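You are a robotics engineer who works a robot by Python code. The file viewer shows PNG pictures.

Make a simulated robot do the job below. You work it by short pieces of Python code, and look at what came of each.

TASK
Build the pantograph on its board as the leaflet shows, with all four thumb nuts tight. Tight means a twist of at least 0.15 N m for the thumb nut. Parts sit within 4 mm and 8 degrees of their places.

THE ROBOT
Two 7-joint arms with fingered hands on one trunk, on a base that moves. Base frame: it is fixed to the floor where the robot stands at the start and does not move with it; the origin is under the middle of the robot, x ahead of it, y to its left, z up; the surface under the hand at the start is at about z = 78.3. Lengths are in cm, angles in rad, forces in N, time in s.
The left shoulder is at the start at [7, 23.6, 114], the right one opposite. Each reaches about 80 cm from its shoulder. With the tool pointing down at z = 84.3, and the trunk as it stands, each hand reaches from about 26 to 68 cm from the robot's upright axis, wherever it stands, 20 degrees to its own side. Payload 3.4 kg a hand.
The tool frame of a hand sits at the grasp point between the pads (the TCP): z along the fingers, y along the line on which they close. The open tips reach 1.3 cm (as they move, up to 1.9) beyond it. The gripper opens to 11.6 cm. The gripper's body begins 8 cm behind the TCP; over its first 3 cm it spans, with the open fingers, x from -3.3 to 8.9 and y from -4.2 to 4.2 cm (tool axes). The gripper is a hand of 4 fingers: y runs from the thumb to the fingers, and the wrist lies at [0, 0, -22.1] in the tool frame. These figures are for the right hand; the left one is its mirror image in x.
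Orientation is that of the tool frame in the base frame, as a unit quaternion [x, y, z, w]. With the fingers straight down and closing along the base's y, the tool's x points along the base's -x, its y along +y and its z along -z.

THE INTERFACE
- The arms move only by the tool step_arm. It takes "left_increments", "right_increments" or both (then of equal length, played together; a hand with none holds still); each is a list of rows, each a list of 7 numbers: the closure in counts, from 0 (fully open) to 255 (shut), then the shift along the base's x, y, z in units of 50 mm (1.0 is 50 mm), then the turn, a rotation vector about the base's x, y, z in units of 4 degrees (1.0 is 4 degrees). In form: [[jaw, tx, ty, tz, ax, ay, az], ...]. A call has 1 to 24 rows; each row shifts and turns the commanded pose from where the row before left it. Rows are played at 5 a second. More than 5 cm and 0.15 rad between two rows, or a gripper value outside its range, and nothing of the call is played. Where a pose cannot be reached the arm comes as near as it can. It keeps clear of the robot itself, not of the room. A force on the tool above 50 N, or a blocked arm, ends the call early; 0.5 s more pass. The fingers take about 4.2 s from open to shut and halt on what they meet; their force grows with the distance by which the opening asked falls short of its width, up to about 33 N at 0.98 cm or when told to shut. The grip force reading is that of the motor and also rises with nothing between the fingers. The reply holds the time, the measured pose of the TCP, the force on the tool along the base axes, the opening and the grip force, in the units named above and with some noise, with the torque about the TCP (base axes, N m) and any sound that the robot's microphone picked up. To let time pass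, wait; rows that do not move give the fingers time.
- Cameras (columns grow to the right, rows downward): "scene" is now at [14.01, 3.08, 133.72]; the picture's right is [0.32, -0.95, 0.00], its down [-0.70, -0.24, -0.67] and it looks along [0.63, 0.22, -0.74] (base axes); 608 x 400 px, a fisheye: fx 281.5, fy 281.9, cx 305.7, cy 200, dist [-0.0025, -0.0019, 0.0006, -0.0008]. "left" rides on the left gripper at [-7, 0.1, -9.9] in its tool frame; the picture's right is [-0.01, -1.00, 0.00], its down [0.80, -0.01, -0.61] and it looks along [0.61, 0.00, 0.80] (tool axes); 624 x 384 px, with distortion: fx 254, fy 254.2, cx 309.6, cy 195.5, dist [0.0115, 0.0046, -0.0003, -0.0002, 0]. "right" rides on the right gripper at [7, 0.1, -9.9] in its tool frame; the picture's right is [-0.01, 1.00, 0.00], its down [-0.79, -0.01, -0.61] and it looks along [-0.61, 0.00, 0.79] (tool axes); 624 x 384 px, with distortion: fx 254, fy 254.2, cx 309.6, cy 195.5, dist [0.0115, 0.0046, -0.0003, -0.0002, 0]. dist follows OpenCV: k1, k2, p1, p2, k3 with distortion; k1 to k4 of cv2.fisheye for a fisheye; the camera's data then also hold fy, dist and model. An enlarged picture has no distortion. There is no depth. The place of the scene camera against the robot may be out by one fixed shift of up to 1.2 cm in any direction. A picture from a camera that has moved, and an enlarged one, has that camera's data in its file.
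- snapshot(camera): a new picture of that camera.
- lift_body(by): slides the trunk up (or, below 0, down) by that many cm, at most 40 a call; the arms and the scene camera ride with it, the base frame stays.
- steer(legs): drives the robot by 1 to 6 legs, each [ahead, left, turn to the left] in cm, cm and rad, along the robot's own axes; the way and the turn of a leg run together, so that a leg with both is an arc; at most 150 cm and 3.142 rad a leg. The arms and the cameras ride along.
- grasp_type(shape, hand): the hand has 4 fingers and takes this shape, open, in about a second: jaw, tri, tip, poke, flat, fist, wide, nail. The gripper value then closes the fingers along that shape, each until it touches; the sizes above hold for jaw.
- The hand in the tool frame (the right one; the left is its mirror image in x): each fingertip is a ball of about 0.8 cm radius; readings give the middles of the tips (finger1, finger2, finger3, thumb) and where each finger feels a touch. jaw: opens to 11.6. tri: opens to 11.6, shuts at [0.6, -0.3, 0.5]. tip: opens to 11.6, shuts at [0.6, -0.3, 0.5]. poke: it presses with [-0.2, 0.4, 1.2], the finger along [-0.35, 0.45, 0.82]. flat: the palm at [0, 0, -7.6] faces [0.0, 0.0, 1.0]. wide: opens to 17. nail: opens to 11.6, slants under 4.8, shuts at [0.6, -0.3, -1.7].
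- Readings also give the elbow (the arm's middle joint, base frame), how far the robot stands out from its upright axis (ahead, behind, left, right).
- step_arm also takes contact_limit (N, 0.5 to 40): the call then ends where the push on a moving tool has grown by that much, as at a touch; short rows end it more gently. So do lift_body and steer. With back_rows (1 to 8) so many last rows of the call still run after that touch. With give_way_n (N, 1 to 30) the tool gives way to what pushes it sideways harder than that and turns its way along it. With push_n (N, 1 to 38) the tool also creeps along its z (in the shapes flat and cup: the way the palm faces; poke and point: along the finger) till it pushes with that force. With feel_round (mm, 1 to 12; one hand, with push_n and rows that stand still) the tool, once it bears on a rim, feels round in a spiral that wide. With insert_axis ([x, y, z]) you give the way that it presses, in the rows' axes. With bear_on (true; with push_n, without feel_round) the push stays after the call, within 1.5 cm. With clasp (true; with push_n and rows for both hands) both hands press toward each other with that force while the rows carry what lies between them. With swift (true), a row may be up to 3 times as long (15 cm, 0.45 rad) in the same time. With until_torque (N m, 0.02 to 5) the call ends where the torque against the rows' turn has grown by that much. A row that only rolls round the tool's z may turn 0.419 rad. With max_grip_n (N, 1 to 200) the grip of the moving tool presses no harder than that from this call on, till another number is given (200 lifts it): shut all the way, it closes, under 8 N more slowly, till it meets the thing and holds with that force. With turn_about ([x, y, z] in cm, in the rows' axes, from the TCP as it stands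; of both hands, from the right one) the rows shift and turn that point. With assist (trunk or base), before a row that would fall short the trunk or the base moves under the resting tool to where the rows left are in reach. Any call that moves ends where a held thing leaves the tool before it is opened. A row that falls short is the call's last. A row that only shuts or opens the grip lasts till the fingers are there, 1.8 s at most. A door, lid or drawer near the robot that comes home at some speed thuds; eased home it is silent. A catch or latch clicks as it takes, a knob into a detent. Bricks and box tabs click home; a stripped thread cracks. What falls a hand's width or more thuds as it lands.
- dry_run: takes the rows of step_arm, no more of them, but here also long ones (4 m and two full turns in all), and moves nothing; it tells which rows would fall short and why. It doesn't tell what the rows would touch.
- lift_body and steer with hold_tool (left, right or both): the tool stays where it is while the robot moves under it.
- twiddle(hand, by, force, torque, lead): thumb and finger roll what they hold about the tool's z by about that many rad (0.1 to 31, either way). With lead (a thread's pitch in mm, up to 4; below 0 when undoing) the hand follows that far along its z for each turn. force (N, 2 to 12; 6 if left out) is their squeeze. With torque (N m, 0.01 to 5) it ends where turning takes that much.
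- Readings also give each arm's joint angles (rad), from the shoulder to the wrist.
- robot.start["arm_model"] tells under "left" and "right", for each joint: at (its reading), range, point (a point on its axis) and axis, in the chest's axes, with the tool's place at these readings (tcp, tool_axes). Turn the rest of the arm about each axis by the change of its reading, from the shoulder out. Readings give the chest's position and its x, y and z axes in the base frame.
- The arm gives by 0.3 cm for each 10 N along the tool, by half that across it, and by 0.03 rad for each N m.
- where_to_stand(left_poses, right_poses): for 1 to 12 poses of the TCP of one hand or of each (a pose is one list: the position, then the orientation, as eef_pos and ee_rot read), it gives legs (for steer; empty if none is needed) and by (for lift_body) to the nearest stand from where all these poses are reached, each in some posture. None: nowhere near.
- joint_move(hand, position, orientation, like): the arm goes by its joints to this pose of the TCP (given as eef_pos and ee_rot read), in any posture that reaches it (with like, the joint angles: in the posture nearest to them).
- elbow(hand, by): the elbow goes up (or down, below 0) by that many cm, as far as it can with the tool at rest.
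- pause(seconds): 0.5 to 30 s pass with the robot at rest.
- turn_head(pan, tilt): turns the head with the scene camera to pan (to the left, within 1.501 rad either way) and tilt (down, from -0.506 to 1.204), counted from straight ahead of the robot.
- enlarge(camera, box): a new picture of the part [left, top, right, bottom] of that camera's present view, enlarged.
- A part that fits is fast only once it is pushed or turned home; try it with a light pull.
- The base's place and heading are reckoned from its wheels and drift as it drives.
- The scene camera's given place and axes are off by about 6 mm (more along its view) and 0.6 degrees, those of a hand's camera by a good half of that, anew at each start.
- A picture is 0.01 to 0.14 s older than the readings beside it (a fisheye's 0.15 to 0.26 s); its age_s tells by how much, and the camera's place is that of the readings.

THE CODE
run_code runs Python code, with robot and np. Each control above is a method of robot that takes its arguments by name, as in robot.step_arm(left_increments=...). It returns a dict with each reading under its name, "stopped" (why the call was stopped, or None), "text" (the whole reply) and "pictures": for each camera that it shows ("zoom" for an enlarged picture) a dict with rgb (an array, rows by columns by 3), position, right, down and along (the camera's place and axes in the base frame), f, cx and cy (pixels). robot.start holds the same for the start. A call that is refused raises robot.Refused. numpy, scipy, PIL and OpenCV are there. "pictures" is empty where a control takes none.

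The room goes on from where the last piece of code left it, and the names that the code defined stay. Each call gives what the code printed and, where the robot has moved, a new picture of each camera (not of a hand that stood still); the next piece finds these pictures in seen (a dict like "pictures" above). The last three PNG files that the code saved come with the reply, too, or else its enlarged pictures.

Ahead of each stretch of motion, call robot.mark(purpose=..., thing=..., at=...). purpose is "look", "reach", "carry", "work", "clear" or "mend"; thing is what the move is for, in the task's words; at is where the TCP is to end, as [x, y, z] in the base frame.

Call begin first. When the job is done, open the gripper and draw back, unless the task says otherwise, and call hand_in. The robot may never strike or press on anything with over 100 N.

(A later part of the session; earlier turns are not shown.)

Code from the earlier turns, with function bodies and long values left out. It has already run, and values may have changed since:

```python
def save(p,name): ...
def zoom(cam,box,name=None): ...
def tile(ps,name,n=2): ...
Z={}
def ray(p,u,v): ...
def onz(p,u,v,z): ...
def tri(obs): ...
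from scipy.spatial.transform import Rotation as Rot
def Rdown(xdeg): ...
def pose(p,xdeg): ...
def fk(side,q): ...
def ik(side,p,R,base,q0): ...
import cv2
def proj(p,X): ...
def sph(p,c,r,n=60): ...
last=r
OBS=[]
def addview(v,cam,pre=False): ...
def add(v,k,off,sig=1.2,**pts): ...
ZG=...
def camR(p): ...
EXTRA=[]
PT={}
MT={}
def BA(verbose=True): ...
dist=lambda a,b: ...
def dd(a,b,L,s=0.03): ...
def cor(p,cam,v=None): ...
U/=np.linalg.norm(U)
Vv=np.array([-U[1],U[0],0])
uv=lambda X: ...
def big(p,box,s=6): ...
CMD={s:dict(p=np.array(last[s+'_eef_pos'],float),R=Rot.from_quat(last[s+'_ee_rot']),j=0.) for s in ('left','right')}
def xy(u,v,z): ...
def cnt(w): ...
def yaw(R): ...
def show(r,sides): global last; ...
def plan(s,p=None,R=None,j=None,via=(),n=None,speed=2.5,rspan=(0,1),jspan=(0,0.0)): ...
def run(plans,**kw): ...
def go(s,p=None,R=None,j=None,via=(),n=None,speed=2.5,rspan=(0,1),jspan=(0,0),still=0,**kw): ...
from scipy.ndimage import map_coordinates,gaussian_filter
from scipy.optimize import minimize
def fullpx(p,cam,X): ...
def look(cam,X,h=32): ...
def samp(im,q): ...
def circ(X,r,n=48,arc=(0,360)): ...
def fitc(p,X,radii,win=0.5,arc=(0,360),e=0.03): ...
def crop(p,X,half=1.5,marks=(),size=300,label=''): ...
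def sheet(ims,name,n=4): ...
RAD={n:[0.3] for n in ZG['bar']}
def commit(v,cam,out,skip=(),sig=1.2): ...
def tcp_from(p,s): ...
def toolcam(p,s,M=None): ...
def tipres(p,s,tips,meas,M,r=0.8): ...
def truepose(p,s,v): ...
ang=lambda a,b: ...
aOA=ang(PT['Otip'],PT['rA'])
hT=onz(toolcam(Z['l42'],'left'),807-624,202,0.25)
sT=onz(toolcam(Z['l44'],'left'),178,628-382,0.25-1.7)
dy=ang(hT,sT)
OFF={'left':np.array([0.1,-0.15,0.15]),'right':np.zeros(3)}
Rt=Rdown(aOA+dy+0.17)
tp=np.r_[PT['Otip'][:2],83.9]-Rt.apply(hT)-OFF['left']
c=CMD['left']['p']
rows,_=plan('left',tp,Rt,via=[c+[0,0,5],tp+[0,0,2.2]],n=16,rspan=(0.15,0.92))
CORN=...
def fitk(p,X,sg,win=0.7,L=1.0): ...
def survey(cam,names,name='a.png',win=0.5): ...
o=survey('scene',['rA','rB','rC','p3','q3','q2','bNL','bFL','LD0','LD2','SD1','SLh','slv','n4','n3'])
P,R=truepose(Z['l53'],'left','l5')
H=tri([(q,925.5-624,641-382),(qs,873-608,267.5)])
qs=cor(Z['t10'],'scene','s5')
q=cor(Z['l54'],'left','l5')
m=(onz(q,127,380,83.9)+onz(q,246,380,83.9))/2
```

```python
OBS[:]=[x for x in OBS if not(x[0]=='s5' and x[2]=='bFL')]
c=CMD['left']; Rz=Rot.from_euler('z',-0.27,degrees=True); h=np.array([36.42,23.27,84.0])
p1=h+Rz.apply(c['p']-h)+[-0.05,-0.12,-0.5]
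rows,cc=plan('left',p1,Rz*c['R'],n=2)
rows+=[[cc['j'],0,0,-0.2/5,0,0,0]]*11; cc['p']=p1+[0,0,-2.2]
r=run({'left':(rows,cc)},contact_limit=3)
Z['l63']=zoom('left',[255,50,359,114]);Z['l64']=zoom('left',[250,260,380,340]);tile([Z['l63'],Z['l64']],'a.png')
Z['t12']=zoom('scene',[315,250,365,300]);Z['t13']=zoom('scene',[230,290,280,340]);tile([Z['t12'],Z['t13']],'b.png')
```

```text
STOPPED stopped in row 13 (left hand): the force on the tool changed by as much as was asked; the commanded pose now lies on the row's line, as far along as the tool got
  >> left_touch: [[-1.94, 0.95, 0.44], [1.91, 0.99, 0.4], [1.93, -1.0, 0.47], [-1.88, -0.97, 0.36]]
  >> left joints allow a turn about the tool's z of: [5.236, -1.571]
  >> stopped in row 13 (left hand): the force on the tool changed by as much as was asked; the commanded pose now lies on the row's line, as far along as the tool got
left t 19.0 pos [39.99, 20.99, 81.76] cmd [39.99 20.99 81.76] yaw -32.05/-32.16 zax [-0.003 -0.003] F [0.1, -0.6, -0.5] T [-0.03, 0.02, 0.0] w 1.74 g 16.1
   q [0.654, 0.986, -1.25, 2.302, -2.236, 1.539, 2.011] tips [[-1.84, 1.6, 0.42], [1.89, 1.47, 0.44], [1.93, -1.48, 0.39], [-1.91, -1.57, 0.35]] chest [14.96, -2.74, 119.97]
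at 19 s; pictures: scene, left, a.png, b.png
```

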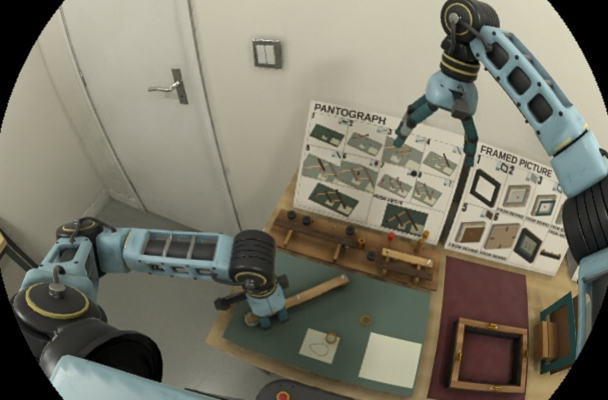

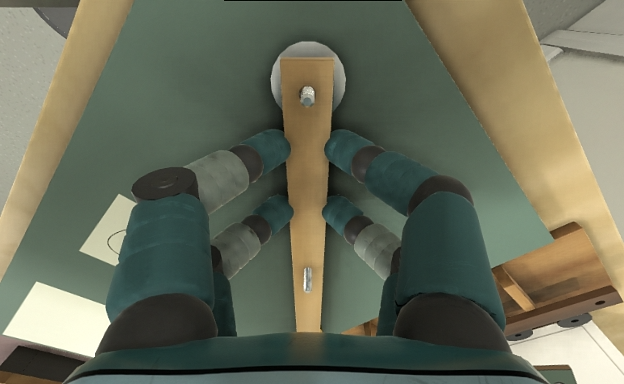

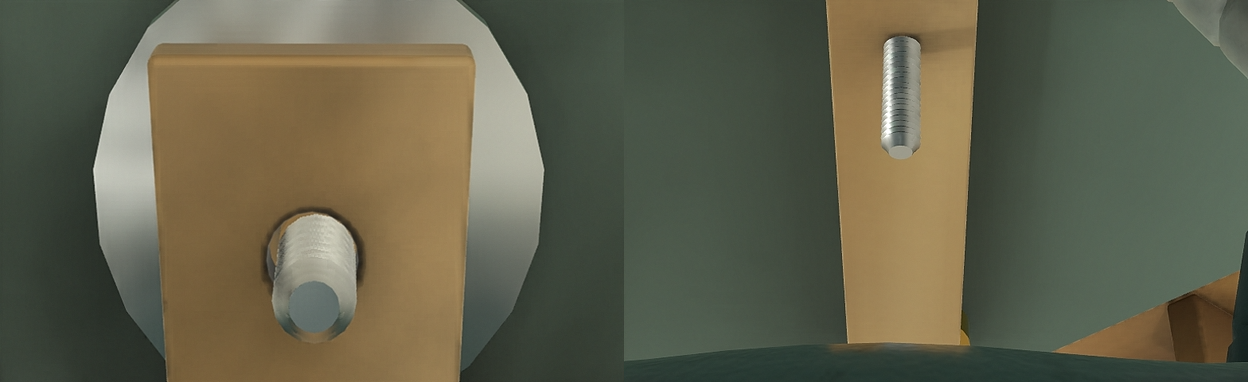

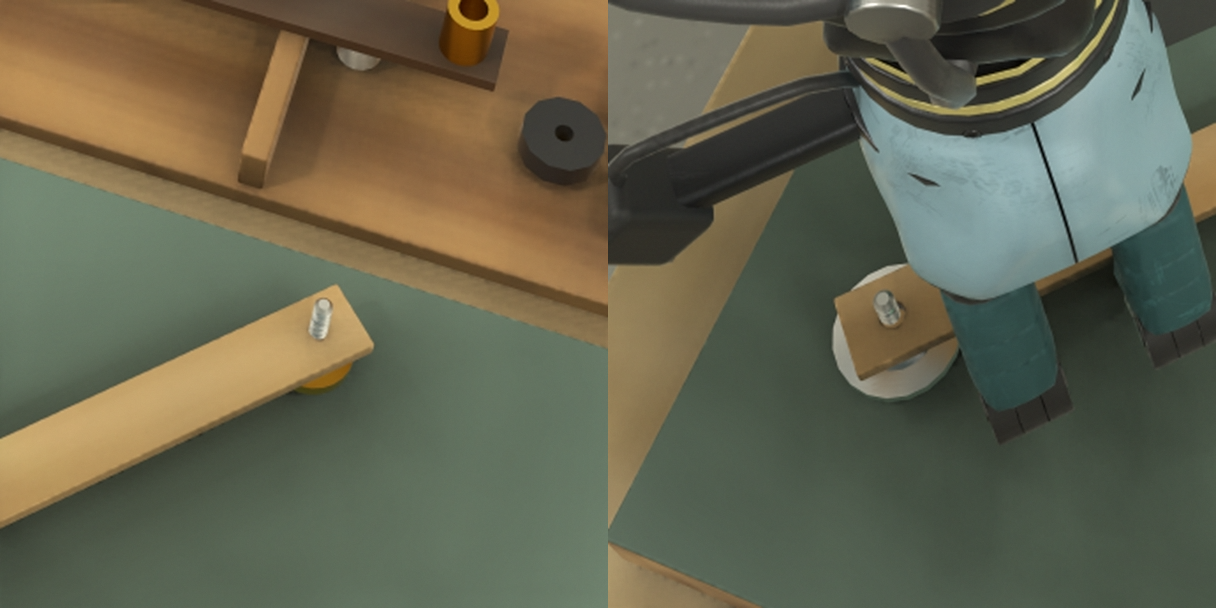

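```python
def SC(p):
    q=dict(p)
    for k in ('position','right','down','along'): q[k]=Z['t10'][k]
    return cor(q,'scene','s5')
# is the scene camera physically static between the first and this view?
for n in ('rB','LD0','SD1','p3'):
    print(n,[((x[3]-x[1]['cx']).round(1) if hasattr(x[3],'round') else x[3]-x[1]['cx'],round(float(x[4]-x[1]['cy']),1),x[1]['f']) for x in OBS if x[2]==n and x[0] in('s1','s5')])
qs=SC(Z['t12'])
for z in (81.5,81.7,81.9):
    e1,e2=onz(qs,335,285,z),onz(qs,374,346,z); m=(e1+e2)/2; print(z,m,np.linalg.norm((m-PT['Otip'])[:2]),ang(PT['Otip'],m),'tip',onz(qs,324,303,z+1.7))
print(PT['rA'])
o=survey('left',['Obase','bFL','q3','p3','p4','LD0']); commit('l6','left',o,sig=2); add('l6','l63',(0,0),3,Otip=(314,307))
BA(False); P,R=truepose(Z['l63'],'left','l6'); print(P,yaw(R),R.as_matrix()[:,2])
q=cor(Z['l63'],'left','l6')
for z in (81.4,81.5,81.6): print(z,np.linalg.norm(onz(q,159,258,z)-onz(q,465,258,z)),onz(q,313,258,z))
q=cor(Z['l64'],'left','l6')
for z in (81.5,81.7): a,b=onz(q,847-624,340,z),onz(q,960-624,340,z); print(z,np.linalg.norm(a-b),(a+b)/2,ang(PT['Otip'],(a+b)/2))
print(PT['Otip'],ang(PT['Otip'],PT['rA']))
```

```text
rB [(503.9, 998.8, 2159.2), (np.float64(525.1), 1052.1, 2268.1)]
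LD0 [(-214.5, 177.5, 2268.1), (np.float64(-219.4), 177.9, 2268.1)]
SD1 [(1086.9, 668.4, 2268.1), (np.float64(1086.2), 670.5, 2268.1)]
p3 [(240.4, 1489.9, 2268.1), (np.float64(235.4), 1495.9, 2268.1)]
81.5 [56.117 10.911 81.5  ] 23.22938893251501 -31.792287643351752 tip [55.141 11.532 83.2  ]
81.7 [56.017 10.885 81.7  ] 23.158353899337715 -31.97705181380443 tip [55.042 11.503 83.4  ]
81.9 [55.917 10.859 81.9  ] 23.087561169591297 -32.162951001526565 tip [54.942 11.474 83.6  ]
[55.12  11.616 80.486]
Obase [36.467 23.145 80.359] d [0.097 0.001] score 2.06
bFL [53.521 31.811 80.078] d [0.249 0.036] score 1.52
q3 [ 40.537 -14.228  80.086] d [ 0.059 -0.261] score 1.72
p3 [37.464  3.664 80.089] d [ 0.076 -0.129] score 1.76
p4 [35.832 10.555 80.091] d [ 0.063 -0.066] score 1.95
LD0 [61.104 33.612 81.103] d [ 0.268 -0.003] score 2.17
rms 0.34 drift [-0.227  0.033  0.004] bad []
scene [-0.251  0.228 -0.322] [-0.193  0.058 -0.006] +- [0.163 0.164 0.136] [0.14  0.161 0.16 ]
left [ 0.125  0.027 -0.181] [ 0.131 -0.324  0.034] +- [0.042 0.061 0.113] [0.098 0.128 0.149]
right [0.001 0.073 0.493] [ 0.029 -0.14  -0.249] +- [0.123 0.17  0.159] [0.219 0.164 0.178]
[40.077 20.961 81.845] -31.916749878248822 [-0.003 -0.    -1.   ]
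81.4 2.02996720384652 [36.456 23.082 81.4  ]
81.5 2.0106728803727854 [36.434 23.098 81.5  ]
81.6 1.9913785568990465 [36.411 23.114 81.6  ]
81.5 2.0237239326572642 [53.123 12.771 81.5  ] -31.81420957838837
81.7 1.9848848111279631 [52.758 13.    81.7  ] -31.80628716963987
[36.396 23.148 82.723] -31.610402802743273
at 19 s; pictures: a.png
```

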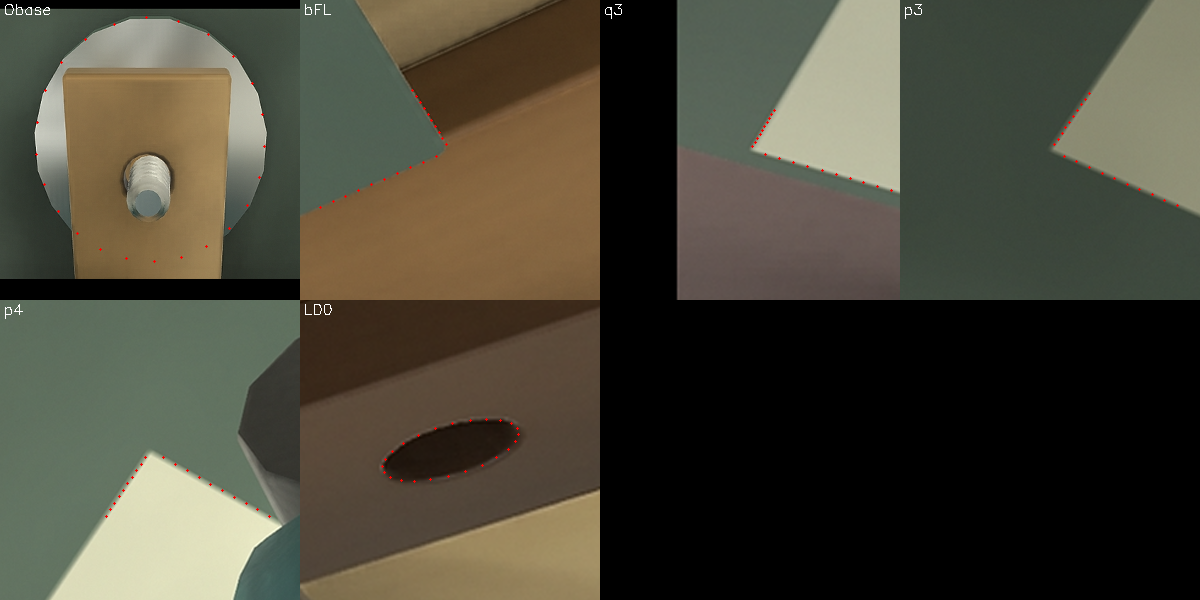

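```python
U=(PT['LD3']-PT['LD0']);U[2]=0;U/=np.linalg.norm(U);Vv=np.array([-U[1],U[0],0])
CMD['left']['p']=np.r_[p1[:2],81.6]
c=CMD['left']['p'].copy()
gp=PT['LD0']+4.2*U; gp[2]=87.5; gp=gp-OFF['left']
robot.mark(purpose="clear",thing="long light bar",at=gp.round(1).tolist())
r=go('left',j=cnt(2.6),n=1)
r=go('left',gp,-76.45,via=[c+[0,0,6]],n=14,rspan=(0.15,1))
gr=PT['SLh']+3.9*U; gr[2]=88.5
rows,_=plan('right',gr,-76.6,cnt(2.3),via=[gr+[0,0,6]],n=19)
print(robot.dry_run(right_increments=rows)['text'])
robot.mark(purpose="reach",thing="short light bar",at=np.r_[gr[:2],81.4].round(1).tolist())
gr[2]=89.5
r=go('right',gr,-76.6,cnt(2.3),via=[gr+[0,0,5]],n=20,rspan=(0,0.9))
```

```text
>> left_mean force: [0.1, 0.01, 0.21]
  >> right_mean force: [0.04, 0.23, -0.01]
  >> left joints allow a turn about the tool's z of: [5.236, -1.571]
left t 20.2 pos [39.99, 20.99, 81.77] cmd [39.96 21.1  81.6 ] yaw -32.05/-32.16 zax [-0.003 -0.003] F [-0.1, -0.5, -0.3] T [0.0, 0.04, 0.03] w 2.65 g 0.1
   q [0.654, 0.986, -1.25, 2.302, -2.236, 1.539, 2.011] tips [[-1.95, 1.97, 0.38], [1.92, 1.98, 0.35], [1.91, -1.9, 0.39], [-1.89, -2.03, 0.41]] chest [14.96, -2.75, 119.97]
  >> left joints allow a turn about the tool's z of: [3.665, -2.618]
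left t 23.5 pos [61.86, 29.44, 87.35] cmd [61.72 29.67 87.35] yaw -76.60/-76.45 zax [-0.01  0.  ] F [1.0, -0.4, -0.3] T [-0.01, 0.01, -0.01] w 2.75 g 0.1
   q [1.089, 0.618, -1.175, 1.405, -1.969, 1.609, 0.691] tips [[-1.95, 1.97, 0.38], [1.92, 1.98, 0.35], [1.93, -2.06, 0.36], [-1.85, -2.1, 0.4]] chest [15.12, -2.79, 120.0]
every row is in reach
right fingertips at the last pose, as now bent (base frame): [[62.2, -1.9, 88.1], [61.4, 1.8, 88.1], [74.2, 4.8, 88.0], [75.1, 1.1, 88.0]]
  >> right joints allow a turn about the tool's z of: [2.094, -3.84]
right t 28.0 pos [68.32, 1.61, 89.53] cmd [68.46  1.6  89.5 ] yaw -77.02/-76.60 zax [-0.001  0.006] F [0.7, -0.5, 0.7] T [0.04, -0.02, 0.01] w 2.22 g 0.0
   q [1.375, 0.401, -1.539, 1.339, -1.735, 1.48, 0.96] tips [[1.89, 1.87, 0.56], [-1.87, 1.91, 0.46], [-1.9, -1.88, 0.55], [1.9, -1.88, 0.54]] chest [15.09, -2.82, 119.95]
at 28 s; pictures: scene, right, left
```

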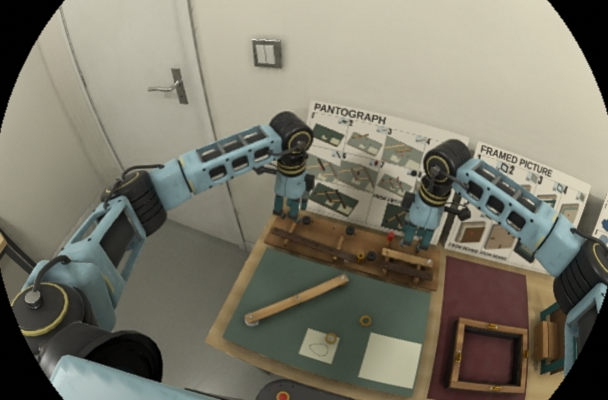

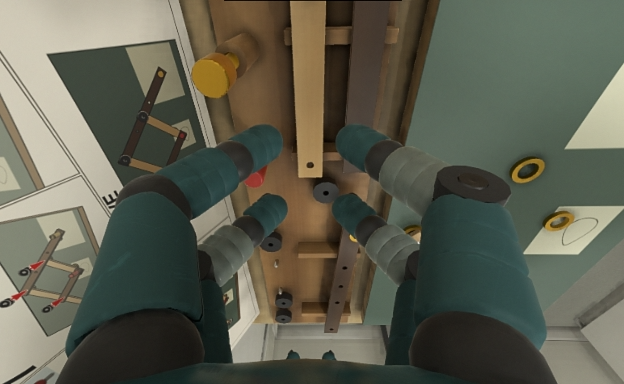

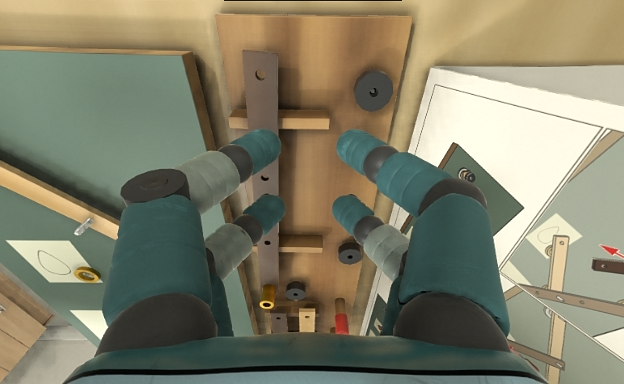

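```python
Z['t14']=zoom('scene',[262,205,322,265]);Z['t15']=zoom('scene',[320,220,380,290]);Z['t16']=zoom('scene',[375,225,440,290]);Z['t17']=zoom('scene',[235,270,315,345])
tile([Z['t1%d'%i] for i in (4,5,6,7)],'a.png')
Z['l71']=zoom('left',[215,40,400,140]);Z['l72']=zoom('left',[230,225,400,340]);Z['r21']=zoom('right',[225,110,395,250]);Z['r22']=zoom('right',[240,225,400,365])
tile([Z['l71'],Z['l72'],Z['r21'],Z['r22']],'b.png')
print(last['text'])
```

```text
clock: 28.0
left_eef_pos: [61.86, 29.45, 87.4]
left_ee_rot: [0.785, -0.62, -0.003, 0.002]
left_wrist_force: [0.0, 0.8, -0.7]
left_torque: [0.02, 0.0, 0.0]
left_grip_width: 2.75
left_grasp_force: 0.1
left_shape: jaw
left_fingertips: [[-1.95, 1.97, 0.38], [1.92, 1.98, 0.35], [1.93, -2.06, 0.36], [-1.85, -2.1, 0.4]]
left_joint angles: [1.089, 0.62, -1.173, 1.408, -1.97, 1.609, 0.695]
left_elbow: [33.36, 40.03, 109.92]
right_eef_pos: [68.32, 1.61, 89.53]
right_ee_rot: [0.783, -0.623, -0.002, -0.002]
right_wrist_force: [0.7, -0.5, 0.7]
right_torque: [0.04, -0.02, 0.01]
right_grip_width: 2.22
right_grasp_force: 0.0
right_shape: jaw
right_fingertips: [[1.89, 1.87, 0.56], [-1.87, 1.91, 0.46], [-1.9, -1.88, 0.55], [1.9, -1.88, 0.54]]
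right_joint angles: [1.375, 0.401, -1.539, 1.339, -1.735, 1.48, 0.96]
right_elbow: [54.19, -25.78, 114.97]
right joints allow a turn about the tool's z of: [2.094, -3.84]
trunk travel left (down, up): [-70.7, 23.3]
robot x, y, heading: [14.41, -3.15, 0.251]
stands out: [59.6, 26.3, 44.9, 38.1]
chest position: [15.09, -2.82, 119.95]
chest axes: [[0.9699, 0.2433, -0.0034], [-0.2433, 0.9699, -0.0004], [0.0032, 0.0012, 1.0]]
head pan, tilt: [0.328, 0.834]
at 28 s; pictures: a.png, b.png
```

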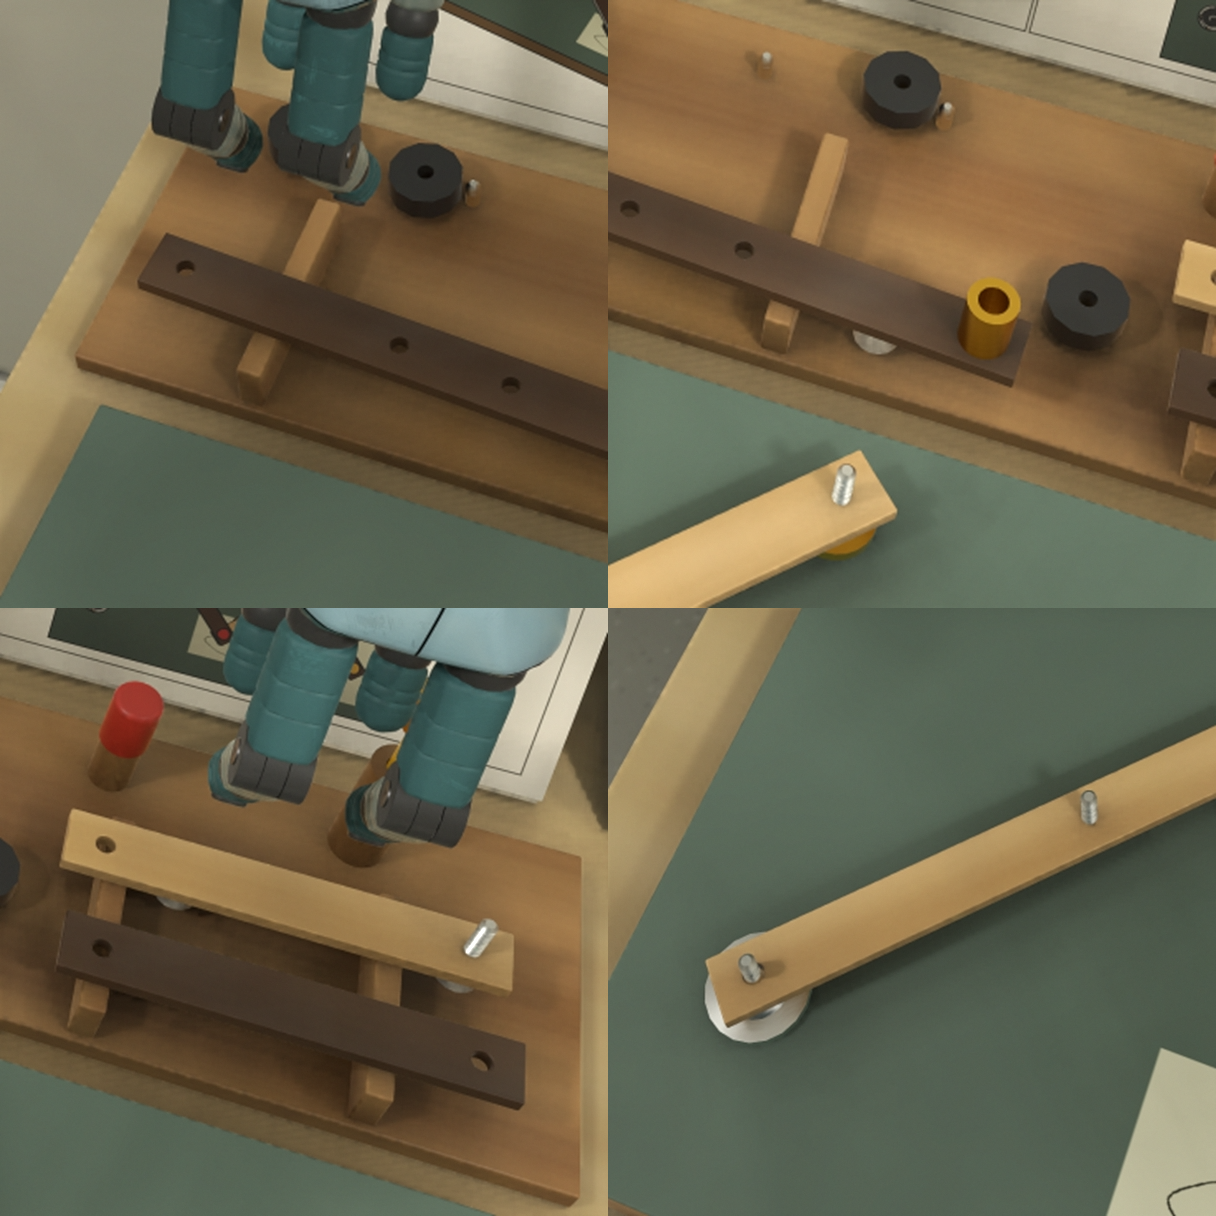

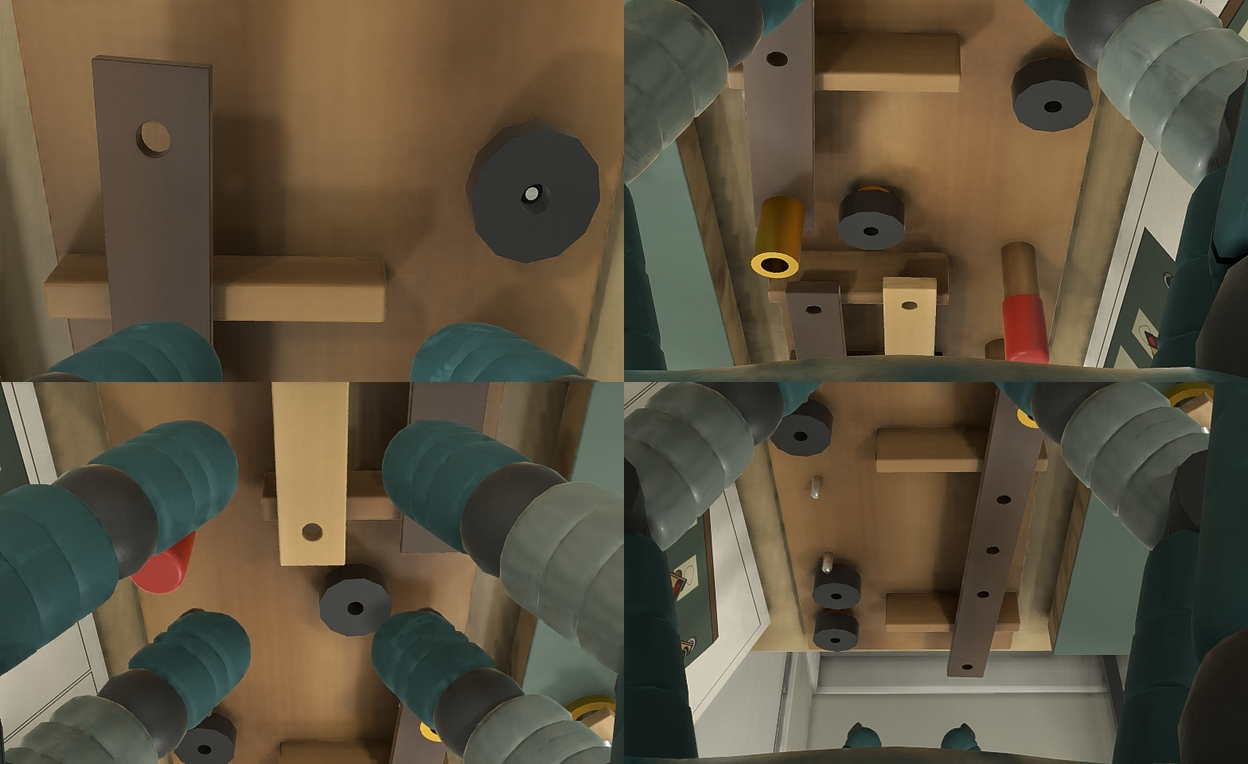

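```python
qs=SC(Z['t14'])
for n,a in dict(LE0=(185,267),LE1=(399,345),LE2=(511,385)).items(): PT[n]=onz(qs,*a,PT['LD0'][2]); RAD[n]=[0.3]
qs=SC(Z['t15']); PT['LE3']=onz(qs,744-608,249,PT['LD0'][2]); RAD['LE3']=[0.3]; PT['slv2']=onz(qs,993-608,301,PT['slv'][2]); RAD['slv2']=RAD['slv']
ZG['bar']+=['LE0','LE1','LE2','LE3']
RAD['pen']=[0.74];RAD['red']=[0.7]
o1=survey('right',['SLh','n4','n3','n2','n1','rB','rC','LE0','LE2','LE3','q1','p4'],'a.png')
o2=survey('left',['LE0','LE3','n1','n3','n4','slv2','SLh','SD0','rC','p4','q4','bFL'],'b.png')
o3=survey('scene',['LE0','LE1','LE2','LE3','slv2','n2','n3','n4','SLh','SD1','rB','rC','bFL','bNL','q3','bFR'],'c.png')
```

```text
SLh [67.506  5.479 81.107] d [-0.048  0.088] score 2.33
n4 [65.301  8.605 80.205] d [-0.058  0.122] score 3.45
n3 [69.374 16.853 80.207] d [-0.084  0.144] score 3.31
n2 [66.058 28.449 80.194] d [-0.135  0.181] score 3.03
n1 [65.401 32.841 80.219] d [-0.099  0.186] score 3.15
rB [49.266  2.337 80.489] d [-0.114  0.098] score 4.33
rC [42.001  6.804 80.486] d [-0.135  0.108] score 2.85
LE0 [58.146 32.345 81.104] d [-0.125  0.139] score 2.10
LE2 [60.032 21.438 81.104] d [-0.1    0.122] score 2.09
LE3 [60.655 17.823 81.104] d [-0.113  0.099] score 2.40
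q1 [47.594  0.05  80.105] d [-0.076  0.098] score 2.02
p4 [35.653 10.694 80.103] d [-0.137  0.076] score 1.63
LE0 [58.103 32.134 81.104] d [-0.168 -0.073] score 1.67
LE3 [60.598 17.683 81.104] d [-0.17 -0.04] score 2.71
n1 [65.38  32.663 80.219] d [-0.121  0.008] score 2.63
n3 [69.281 16.714 80.207] d [-0.177  0.004] score 3.82
n4 [65.199  8.509 80.205] d [-0.16   0.026] score 3.45
slv2 [61.843 10.466 83.105] d [-0.122 -0.013] score 6.25
SLh [67.391  5.463 81.107] d [-0.162  0.072] score 2.25
SD0 [63.934  4.182 81.105] d [-0.158  0.044] score 2.12
rC [41.936  6.636 80.486] d [-0.2   -0.059] score 2.84
p4 [35.575 10.566 80.103] d [-0.215 -0.052] score 1.73
q4 [37.526 -2.462 80.095] d [-0.232 -0.076] score 1.58
bFL [53.216 31.804 80.097] d [-0.071  0.013] score 1.44
LE0 [58.143 32.166 81.104] d [-0.128 -0.04 ] score 1.19
LE1 [59.391 24.928 81.104] d [-0.102 -0.017] score 1.27
LE2 [60.011 21.303 81.104] d [-0.121 -0.013] score 1.21
LE3 [60.624 17.685 81.104] d [-0.143 -0.038] score 1.31
slv2 [61.866 10.446 83.105] d [-0.1   -0.033] score 4.18
n2 [66.069 28.258 80.194] d [-0.123 -0.01 ] score 2.82
n3 [69.354 16.704 80.207] d [-0.104 -0.005] score 2.82
n4 [65.249  8.484 80.205] d [-0.111  0.001] score 2.96
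SLh [67.435  5.382 81.107] d [-0.118 -0.01 ] score 1.99
SD1 [66.536 -6.586 81.109] d [-0.134 -0.036] score 1.24
rB [49.226  2.241 80.489] d [-0.153  0.002] score 3.92
rC [41.987  6.698 80.486] d [-0.149  0.002] score 2.99
bFL [53.205 31.809 80.097] d [-0.082  0.019] score 1.00
bNL [28.872 25.992 80.1  ] d [-0.198  0.032] score 1.10
q3 [ 40.335 -14.013  80.1  ] d [-0.174 -0.041] score 1.72
bFR [62.917 -9.044 80.1  ] d [-0.078 -0.031] score 1.05
at 28 s; pictures: a.png, b.png, c.png
```

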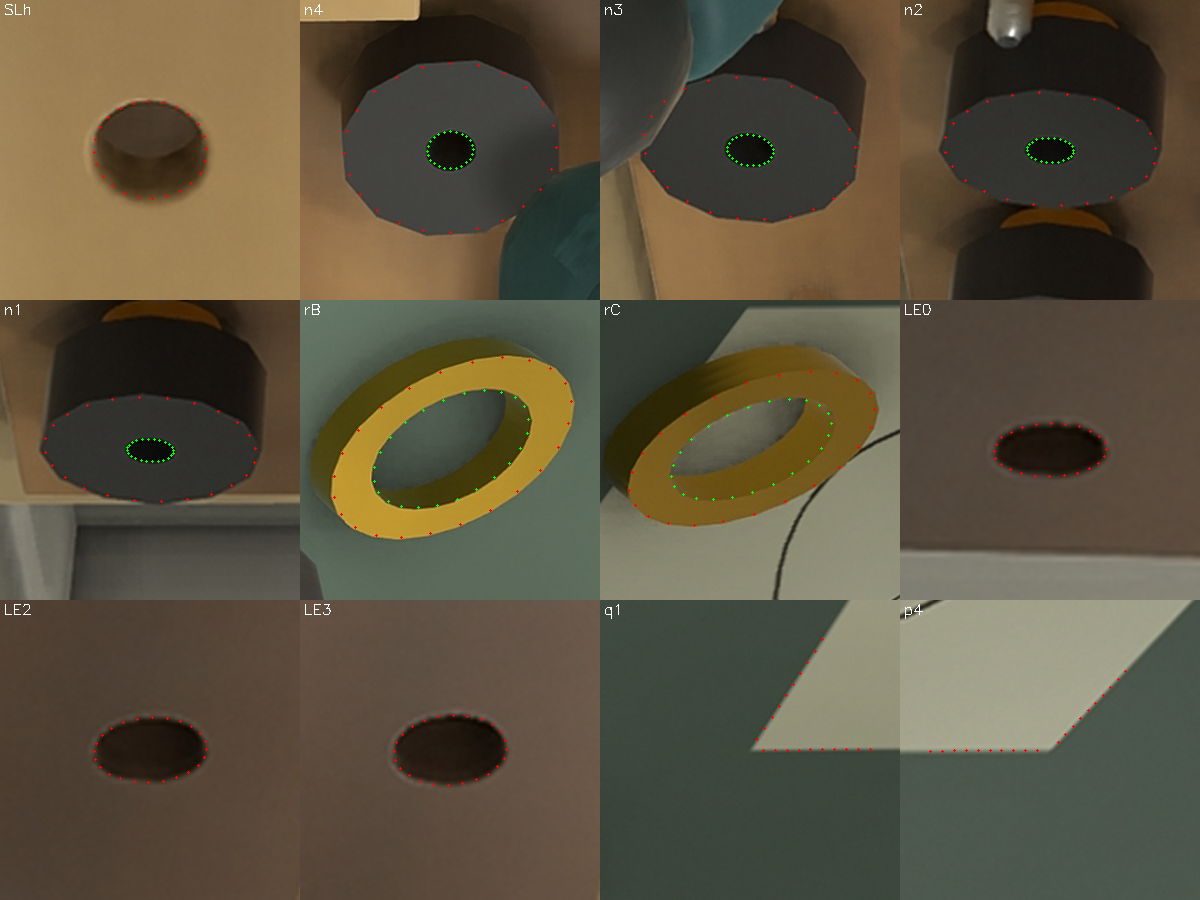

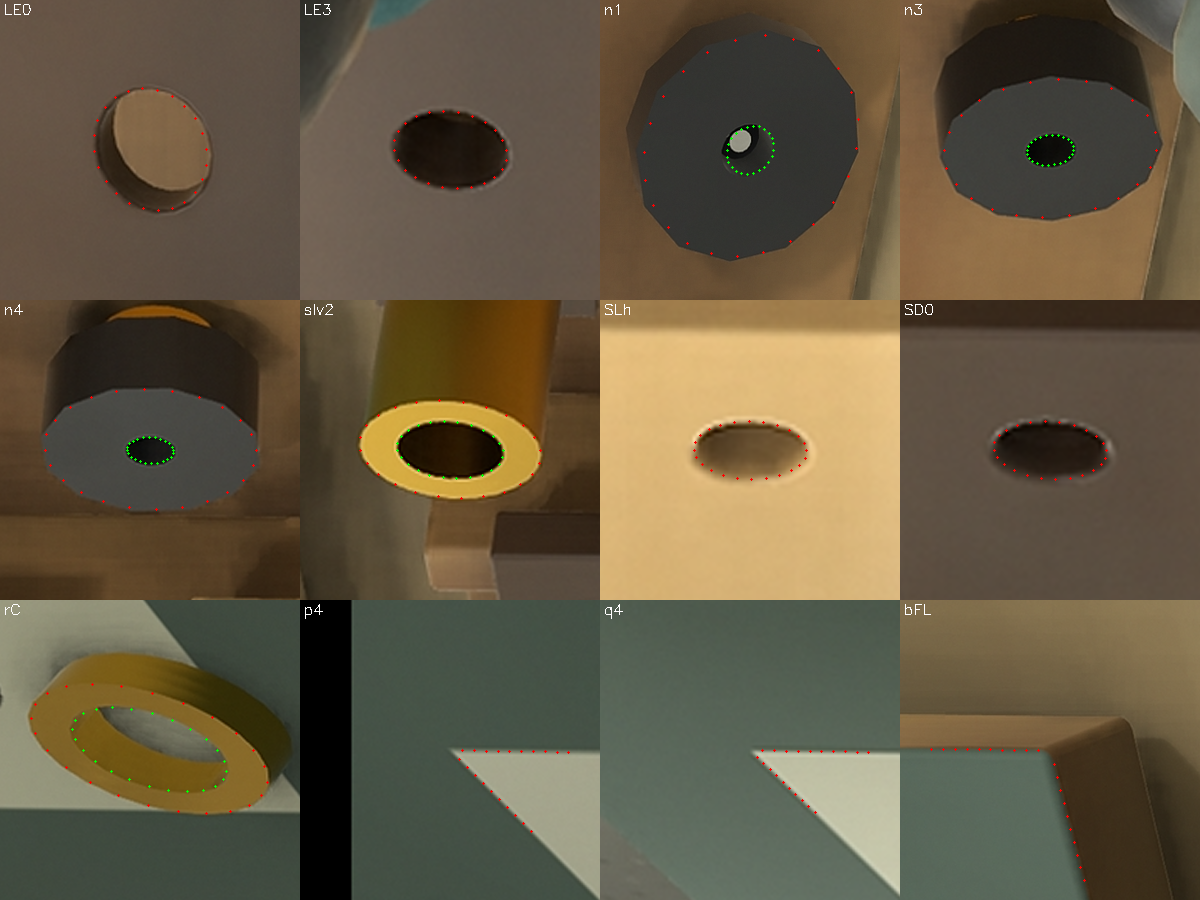

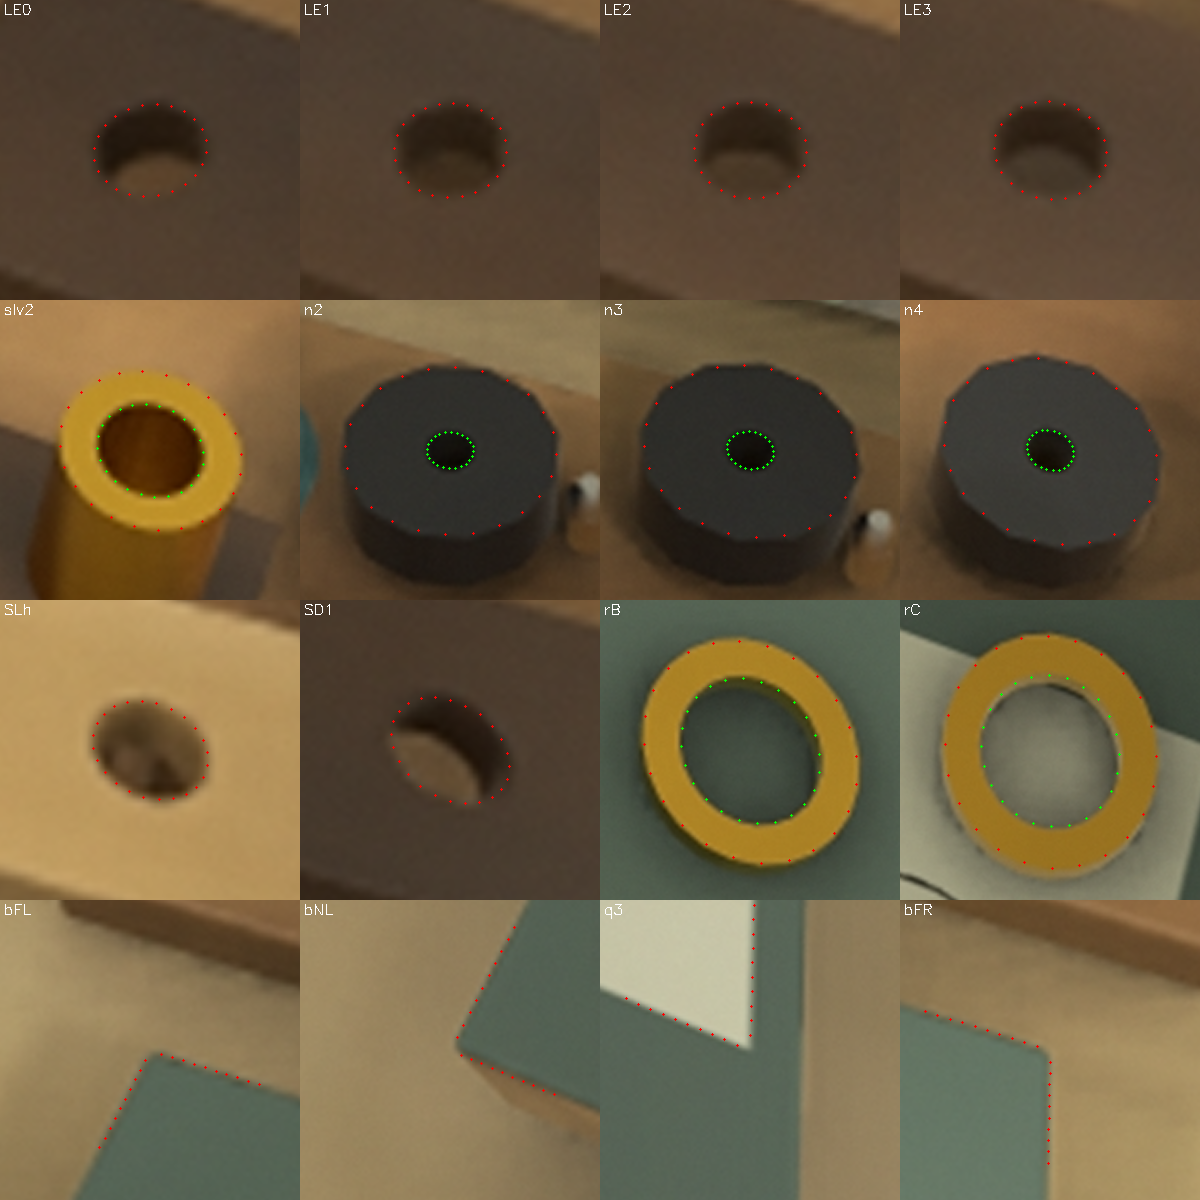

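```python
commit('r2','right',o1,sig=1.5);commit('l7','left',o2,sig=1.5);commit('s7','scene',o3)
tipsR=last['right_fingertips']; measR=[(383,38),(372,229),(250.5,229),(239,38)]
EXTRA.append(lambda d,M:tipres(Z['r21'],'right',tipsR,measR,M['right'],0.78)/np.array([4,6,4,6,4,6,4,6.]))
BA(False); print(tipres(Z['r21'],'right',tipsR,measR,MT['right'],0.78))
P,R=truepose(Z['r21'],'right','r2'); print(P,yaw(R),R.as_matrix()[:,2],'off',P-CMD['right']['p'])
for n,X in dict(SLh=PT['SLh'],SLs=PT['SLh']+11*U,pen=PT['pen'],red=PT['red'],SD0=PT['SD0']).items(): print(n,uv(X-P))
Z['r23']=zoom('right',[180,0,410,130]); q=cor(Z['r23'],'right','r2'); im=np.asarray(q['rgb']).astype(np.uint8).copy()
def dots(im,q,X,col=(255,0,0)):
    for c in proj(q,X): cv2.circle(im,(int(round(c[0])),int(round(c[1]))),1,col,-1)
dots(im,q,circ(PT['pen'],0.8))
for s_ in (-1,1): dots(im,q,PT['SLh']+s_*Vv+np.arange(0,11,.5)[:,None]*U)
Z['l73']=zoom('left',[20,180,150,290])
tile([im,Z['l73']],'a.png')
P,R=truepose(Z['l71'],'left','l7'); print('left',P,yaw(R),R.as_matrix()[:,2],'off',P-CMD['left']['p'])
print('LD dir',ang(PT['LE0'],PT['LE3']),uv(PT['LE0']),uv(PT['slv2']))
q=cor(Z['t15'],'scene','s7'); print('A tip',onz(q,847-608,470,83.2),PT['rA'])
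q=cor(Z['t17'],'scene','s7'); print('M tip',onz(q,1089-608,797-608,83.2),(PT['rA']+PT['Otip'])/2)
```

```text
rms 0.35 drift [-0.202  0.029  0.004] bad []
scene [-0.244  0.284 -0.271] [-0.149  0.056 -0.019] +- [0.134 0.143 0.117] [0.123 0.129 0.121]
left [ 0.119  0.013 -0.181] [ 0.119 -0.298  0.048] +- [0.039 0.057 0.093] [0.086 0.102 0.111]
right [0.006 0.013 0.486] [ 0.035 -0.164 -0.25 ] +- [0.043 0.058 0.109] [0.123 0.126 0.127]
[-4.158 -3.393 -0.753  2.113  3.468  1.317  0.964 -1.947]
[68.405  1.548 89.555] -76.8203403019195 [-0.001  0.003 -1.   ] off [-0.054 -0.05   0.055]
SLh [-3.952  0.043 -8.465]
SLs [ 7.048  0.043 -8.465]
pen [ 4.022  4.3   -2.481]
red [-3.953  4.349 -6.562]
SD0 [-3.541 -3.618 -8.462]
left [62.003 29.333 87.538] -76.3376921415051 [-0.006  0.004 -1.   ] off [ 0.284 -0.338  0.188]
LD dir -80.14838906906714 [-17.746  64.072  81.102] [ 4.214 62.688 83.1  ]
A tip [55.078 11.522 83.2  ] [55.113 11.623 80.48 ]
M tip [45.719 17.27  83.2  ] [45.741 17.389 81.588]
at 28 s; pictures: a.png
```

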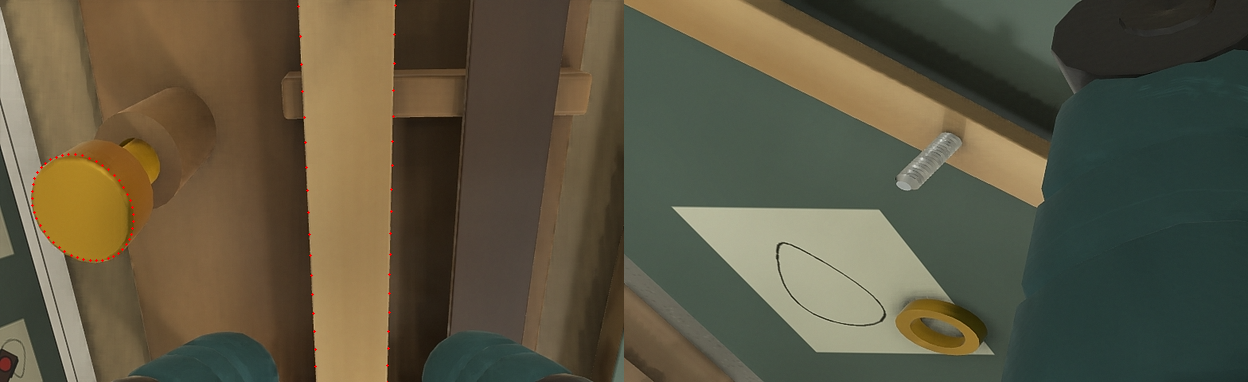

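```python
c=CMD['right']['p'].copy(); t=c-0.06*U+0.08*Vv
rows,cc=plan('right',t+[0,0,-1],-76.4,n=2)
CMD['right']=cc; rows2,cc=plan('right',np.r_[t[:2],81.3],n=8)
r=run({'right':(rows+rows2,cc)},contact_limit=4)
o1=survey('right',['SLh','n4','n3','bFR','q2','q1','rB'],'a.png')
Z['r31']=zoom('right',[225,110,395,250]);Z['r32']=zoom('right',[200,0,430,130]);tile([Z['r31'],Z['r32']],'b.png')
```

```text
>> right joints allow a turn about the tool's z of: [2.094, -3.84]
right t 32.5 pos [68.28, 1.6, 81.34] cmd [68.52  1.67 81.3 ] yaw -76.44/-76.40 zax [-0.002  0.001] F [0.5, -0.2, -0.8] T [0.0, 0.03, 0.0] w 2.22 g 0.1
   q [1.248, 0.342, -1.6, 1.208, -1.81, 1.332, 0.906] tips [[1.89, 1.87, 0.56], [-1.87, 1.91, 0.46], [-1.9, -1.88, 0.55], [1.9, -1.88, 0.54]] chest [15.09, -2.81, 119.95]
SLh [67.48   5.377 81.09 ] d [-0.048 -0.025] score 2.51
n4 [65.33   8.511 80.203] d [0.001 0.012] score 3.71
n3 [69.432 16.721 80.212] d [0.02  0.005] score 3.37
rB [49.315  2.322 80.483] d [-0.03   0.067] score 3.50
at 33 s; pictures: scene, right, a.png, b.png
```

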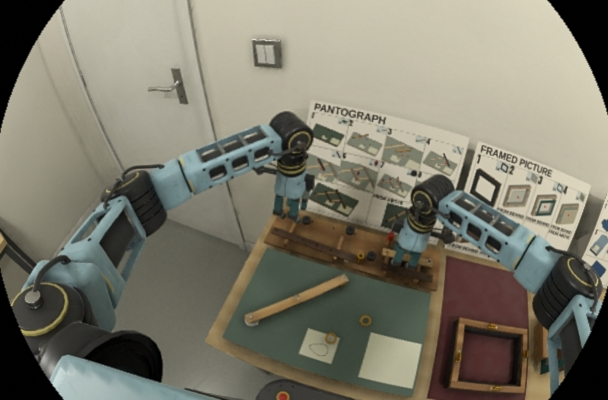

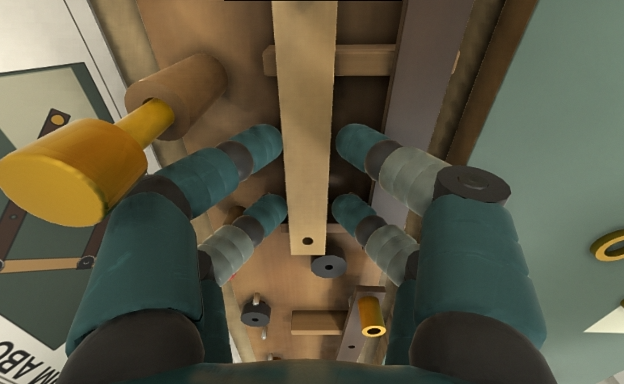

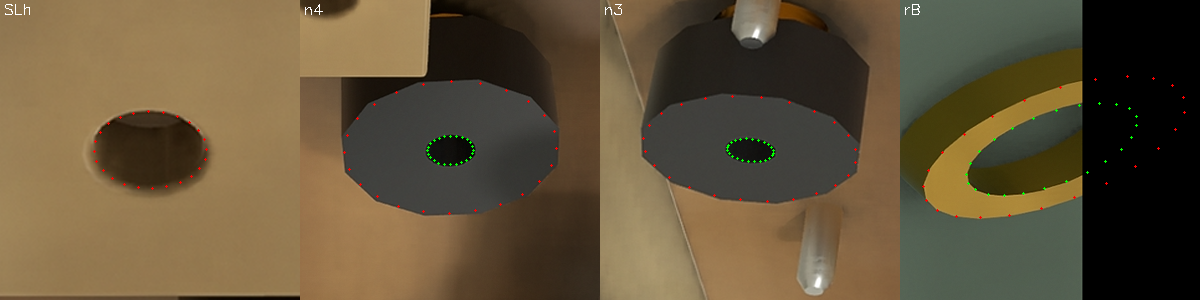

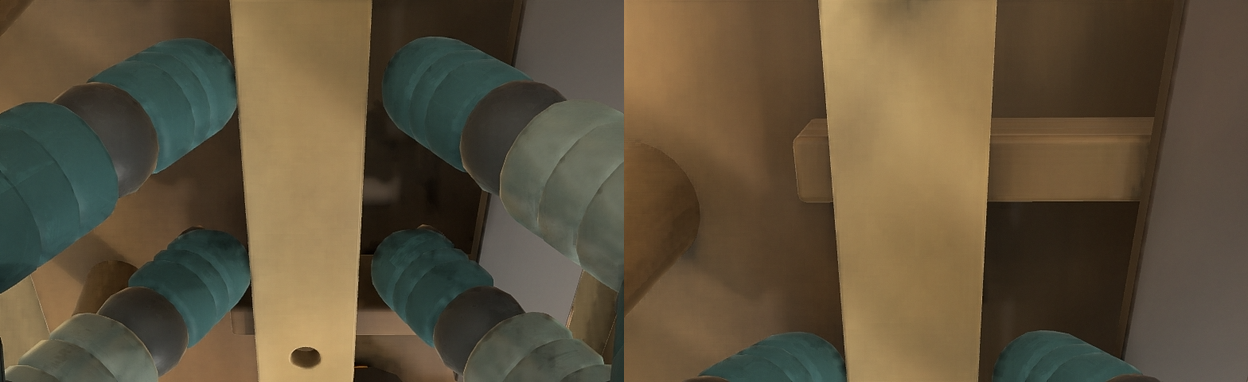

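```python
def bywidth(q,a,b,z0,W=2.0):
    A,B=onz(q,*a,z0),onz(q,*b,z0); k=W/np.linalg.norm(A-B); return q['position']+k*((A+B)/2-q['position'])
a=bywidth(toolcam(Z['r32'],'right'),(820-624,5),(997-624,5),0.3); b=bywidth(toolcam(Z['r31'],'right'),(256,357),(356,357),0.3); print(a,b)
dz=(a[2]+b[2])/2-0.25; print(dz)
assert abs(dz)<0.3
r=go('right',CMD['right']['p']+[0,0,-dz]+0.08*Vv,j=cnt(1.2),n=1,still=3,max_grip_n=16)
Z['r41']=zoom('right',[255,205,359,269]);Z['r42']=zoom('right',[255,0,359,64]);tile([Z['r41'],Z['r42']],'b.png')
Z['t18']=zoom('scene',[375,225,440,290],'a.png')
```

```text
[ 6.632 -0.085  0.263] [-3.706 -0.124  0.018]
-0.10921345869335397
  >> left_mean force: [-0.47, 0.02, -0.26]
  >> right_mean force: [-0.12, -0.36, 0.61]
  >> right_touch: [[1.93, 0.98, 0.41], [-1.85, 0.98, 0.39], [-1.88, -0.97, 0.42], [1.88, -1.04, 0.41]]
  >> right joints allow a turn about the tool's z of: [2.094, -3.84]
right t 33.4 pos [68.36, 1.59, 81.49] cmd [68.6   1.69 81.41] yaw -76.44/-76.40 zax [-0.002  0.001] F [-0.4, -0.3, 0.0] T [-0.01, 0.02, 0.0] w 1.71 g 15.9
   q [1.25, 0.34, -1.599, 1.203, -1.806, 1.333, 0.904] tips [[1.9, 1.46, 0.41], [-2.0, 1.59, 0.31], [-1.91, -1.51, 0.4], [1.91, -1.5, 0.36]] chest [15.1, -2.81, 119.95]
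at 33 s; pictures: scene, right, b.png, a.png
```

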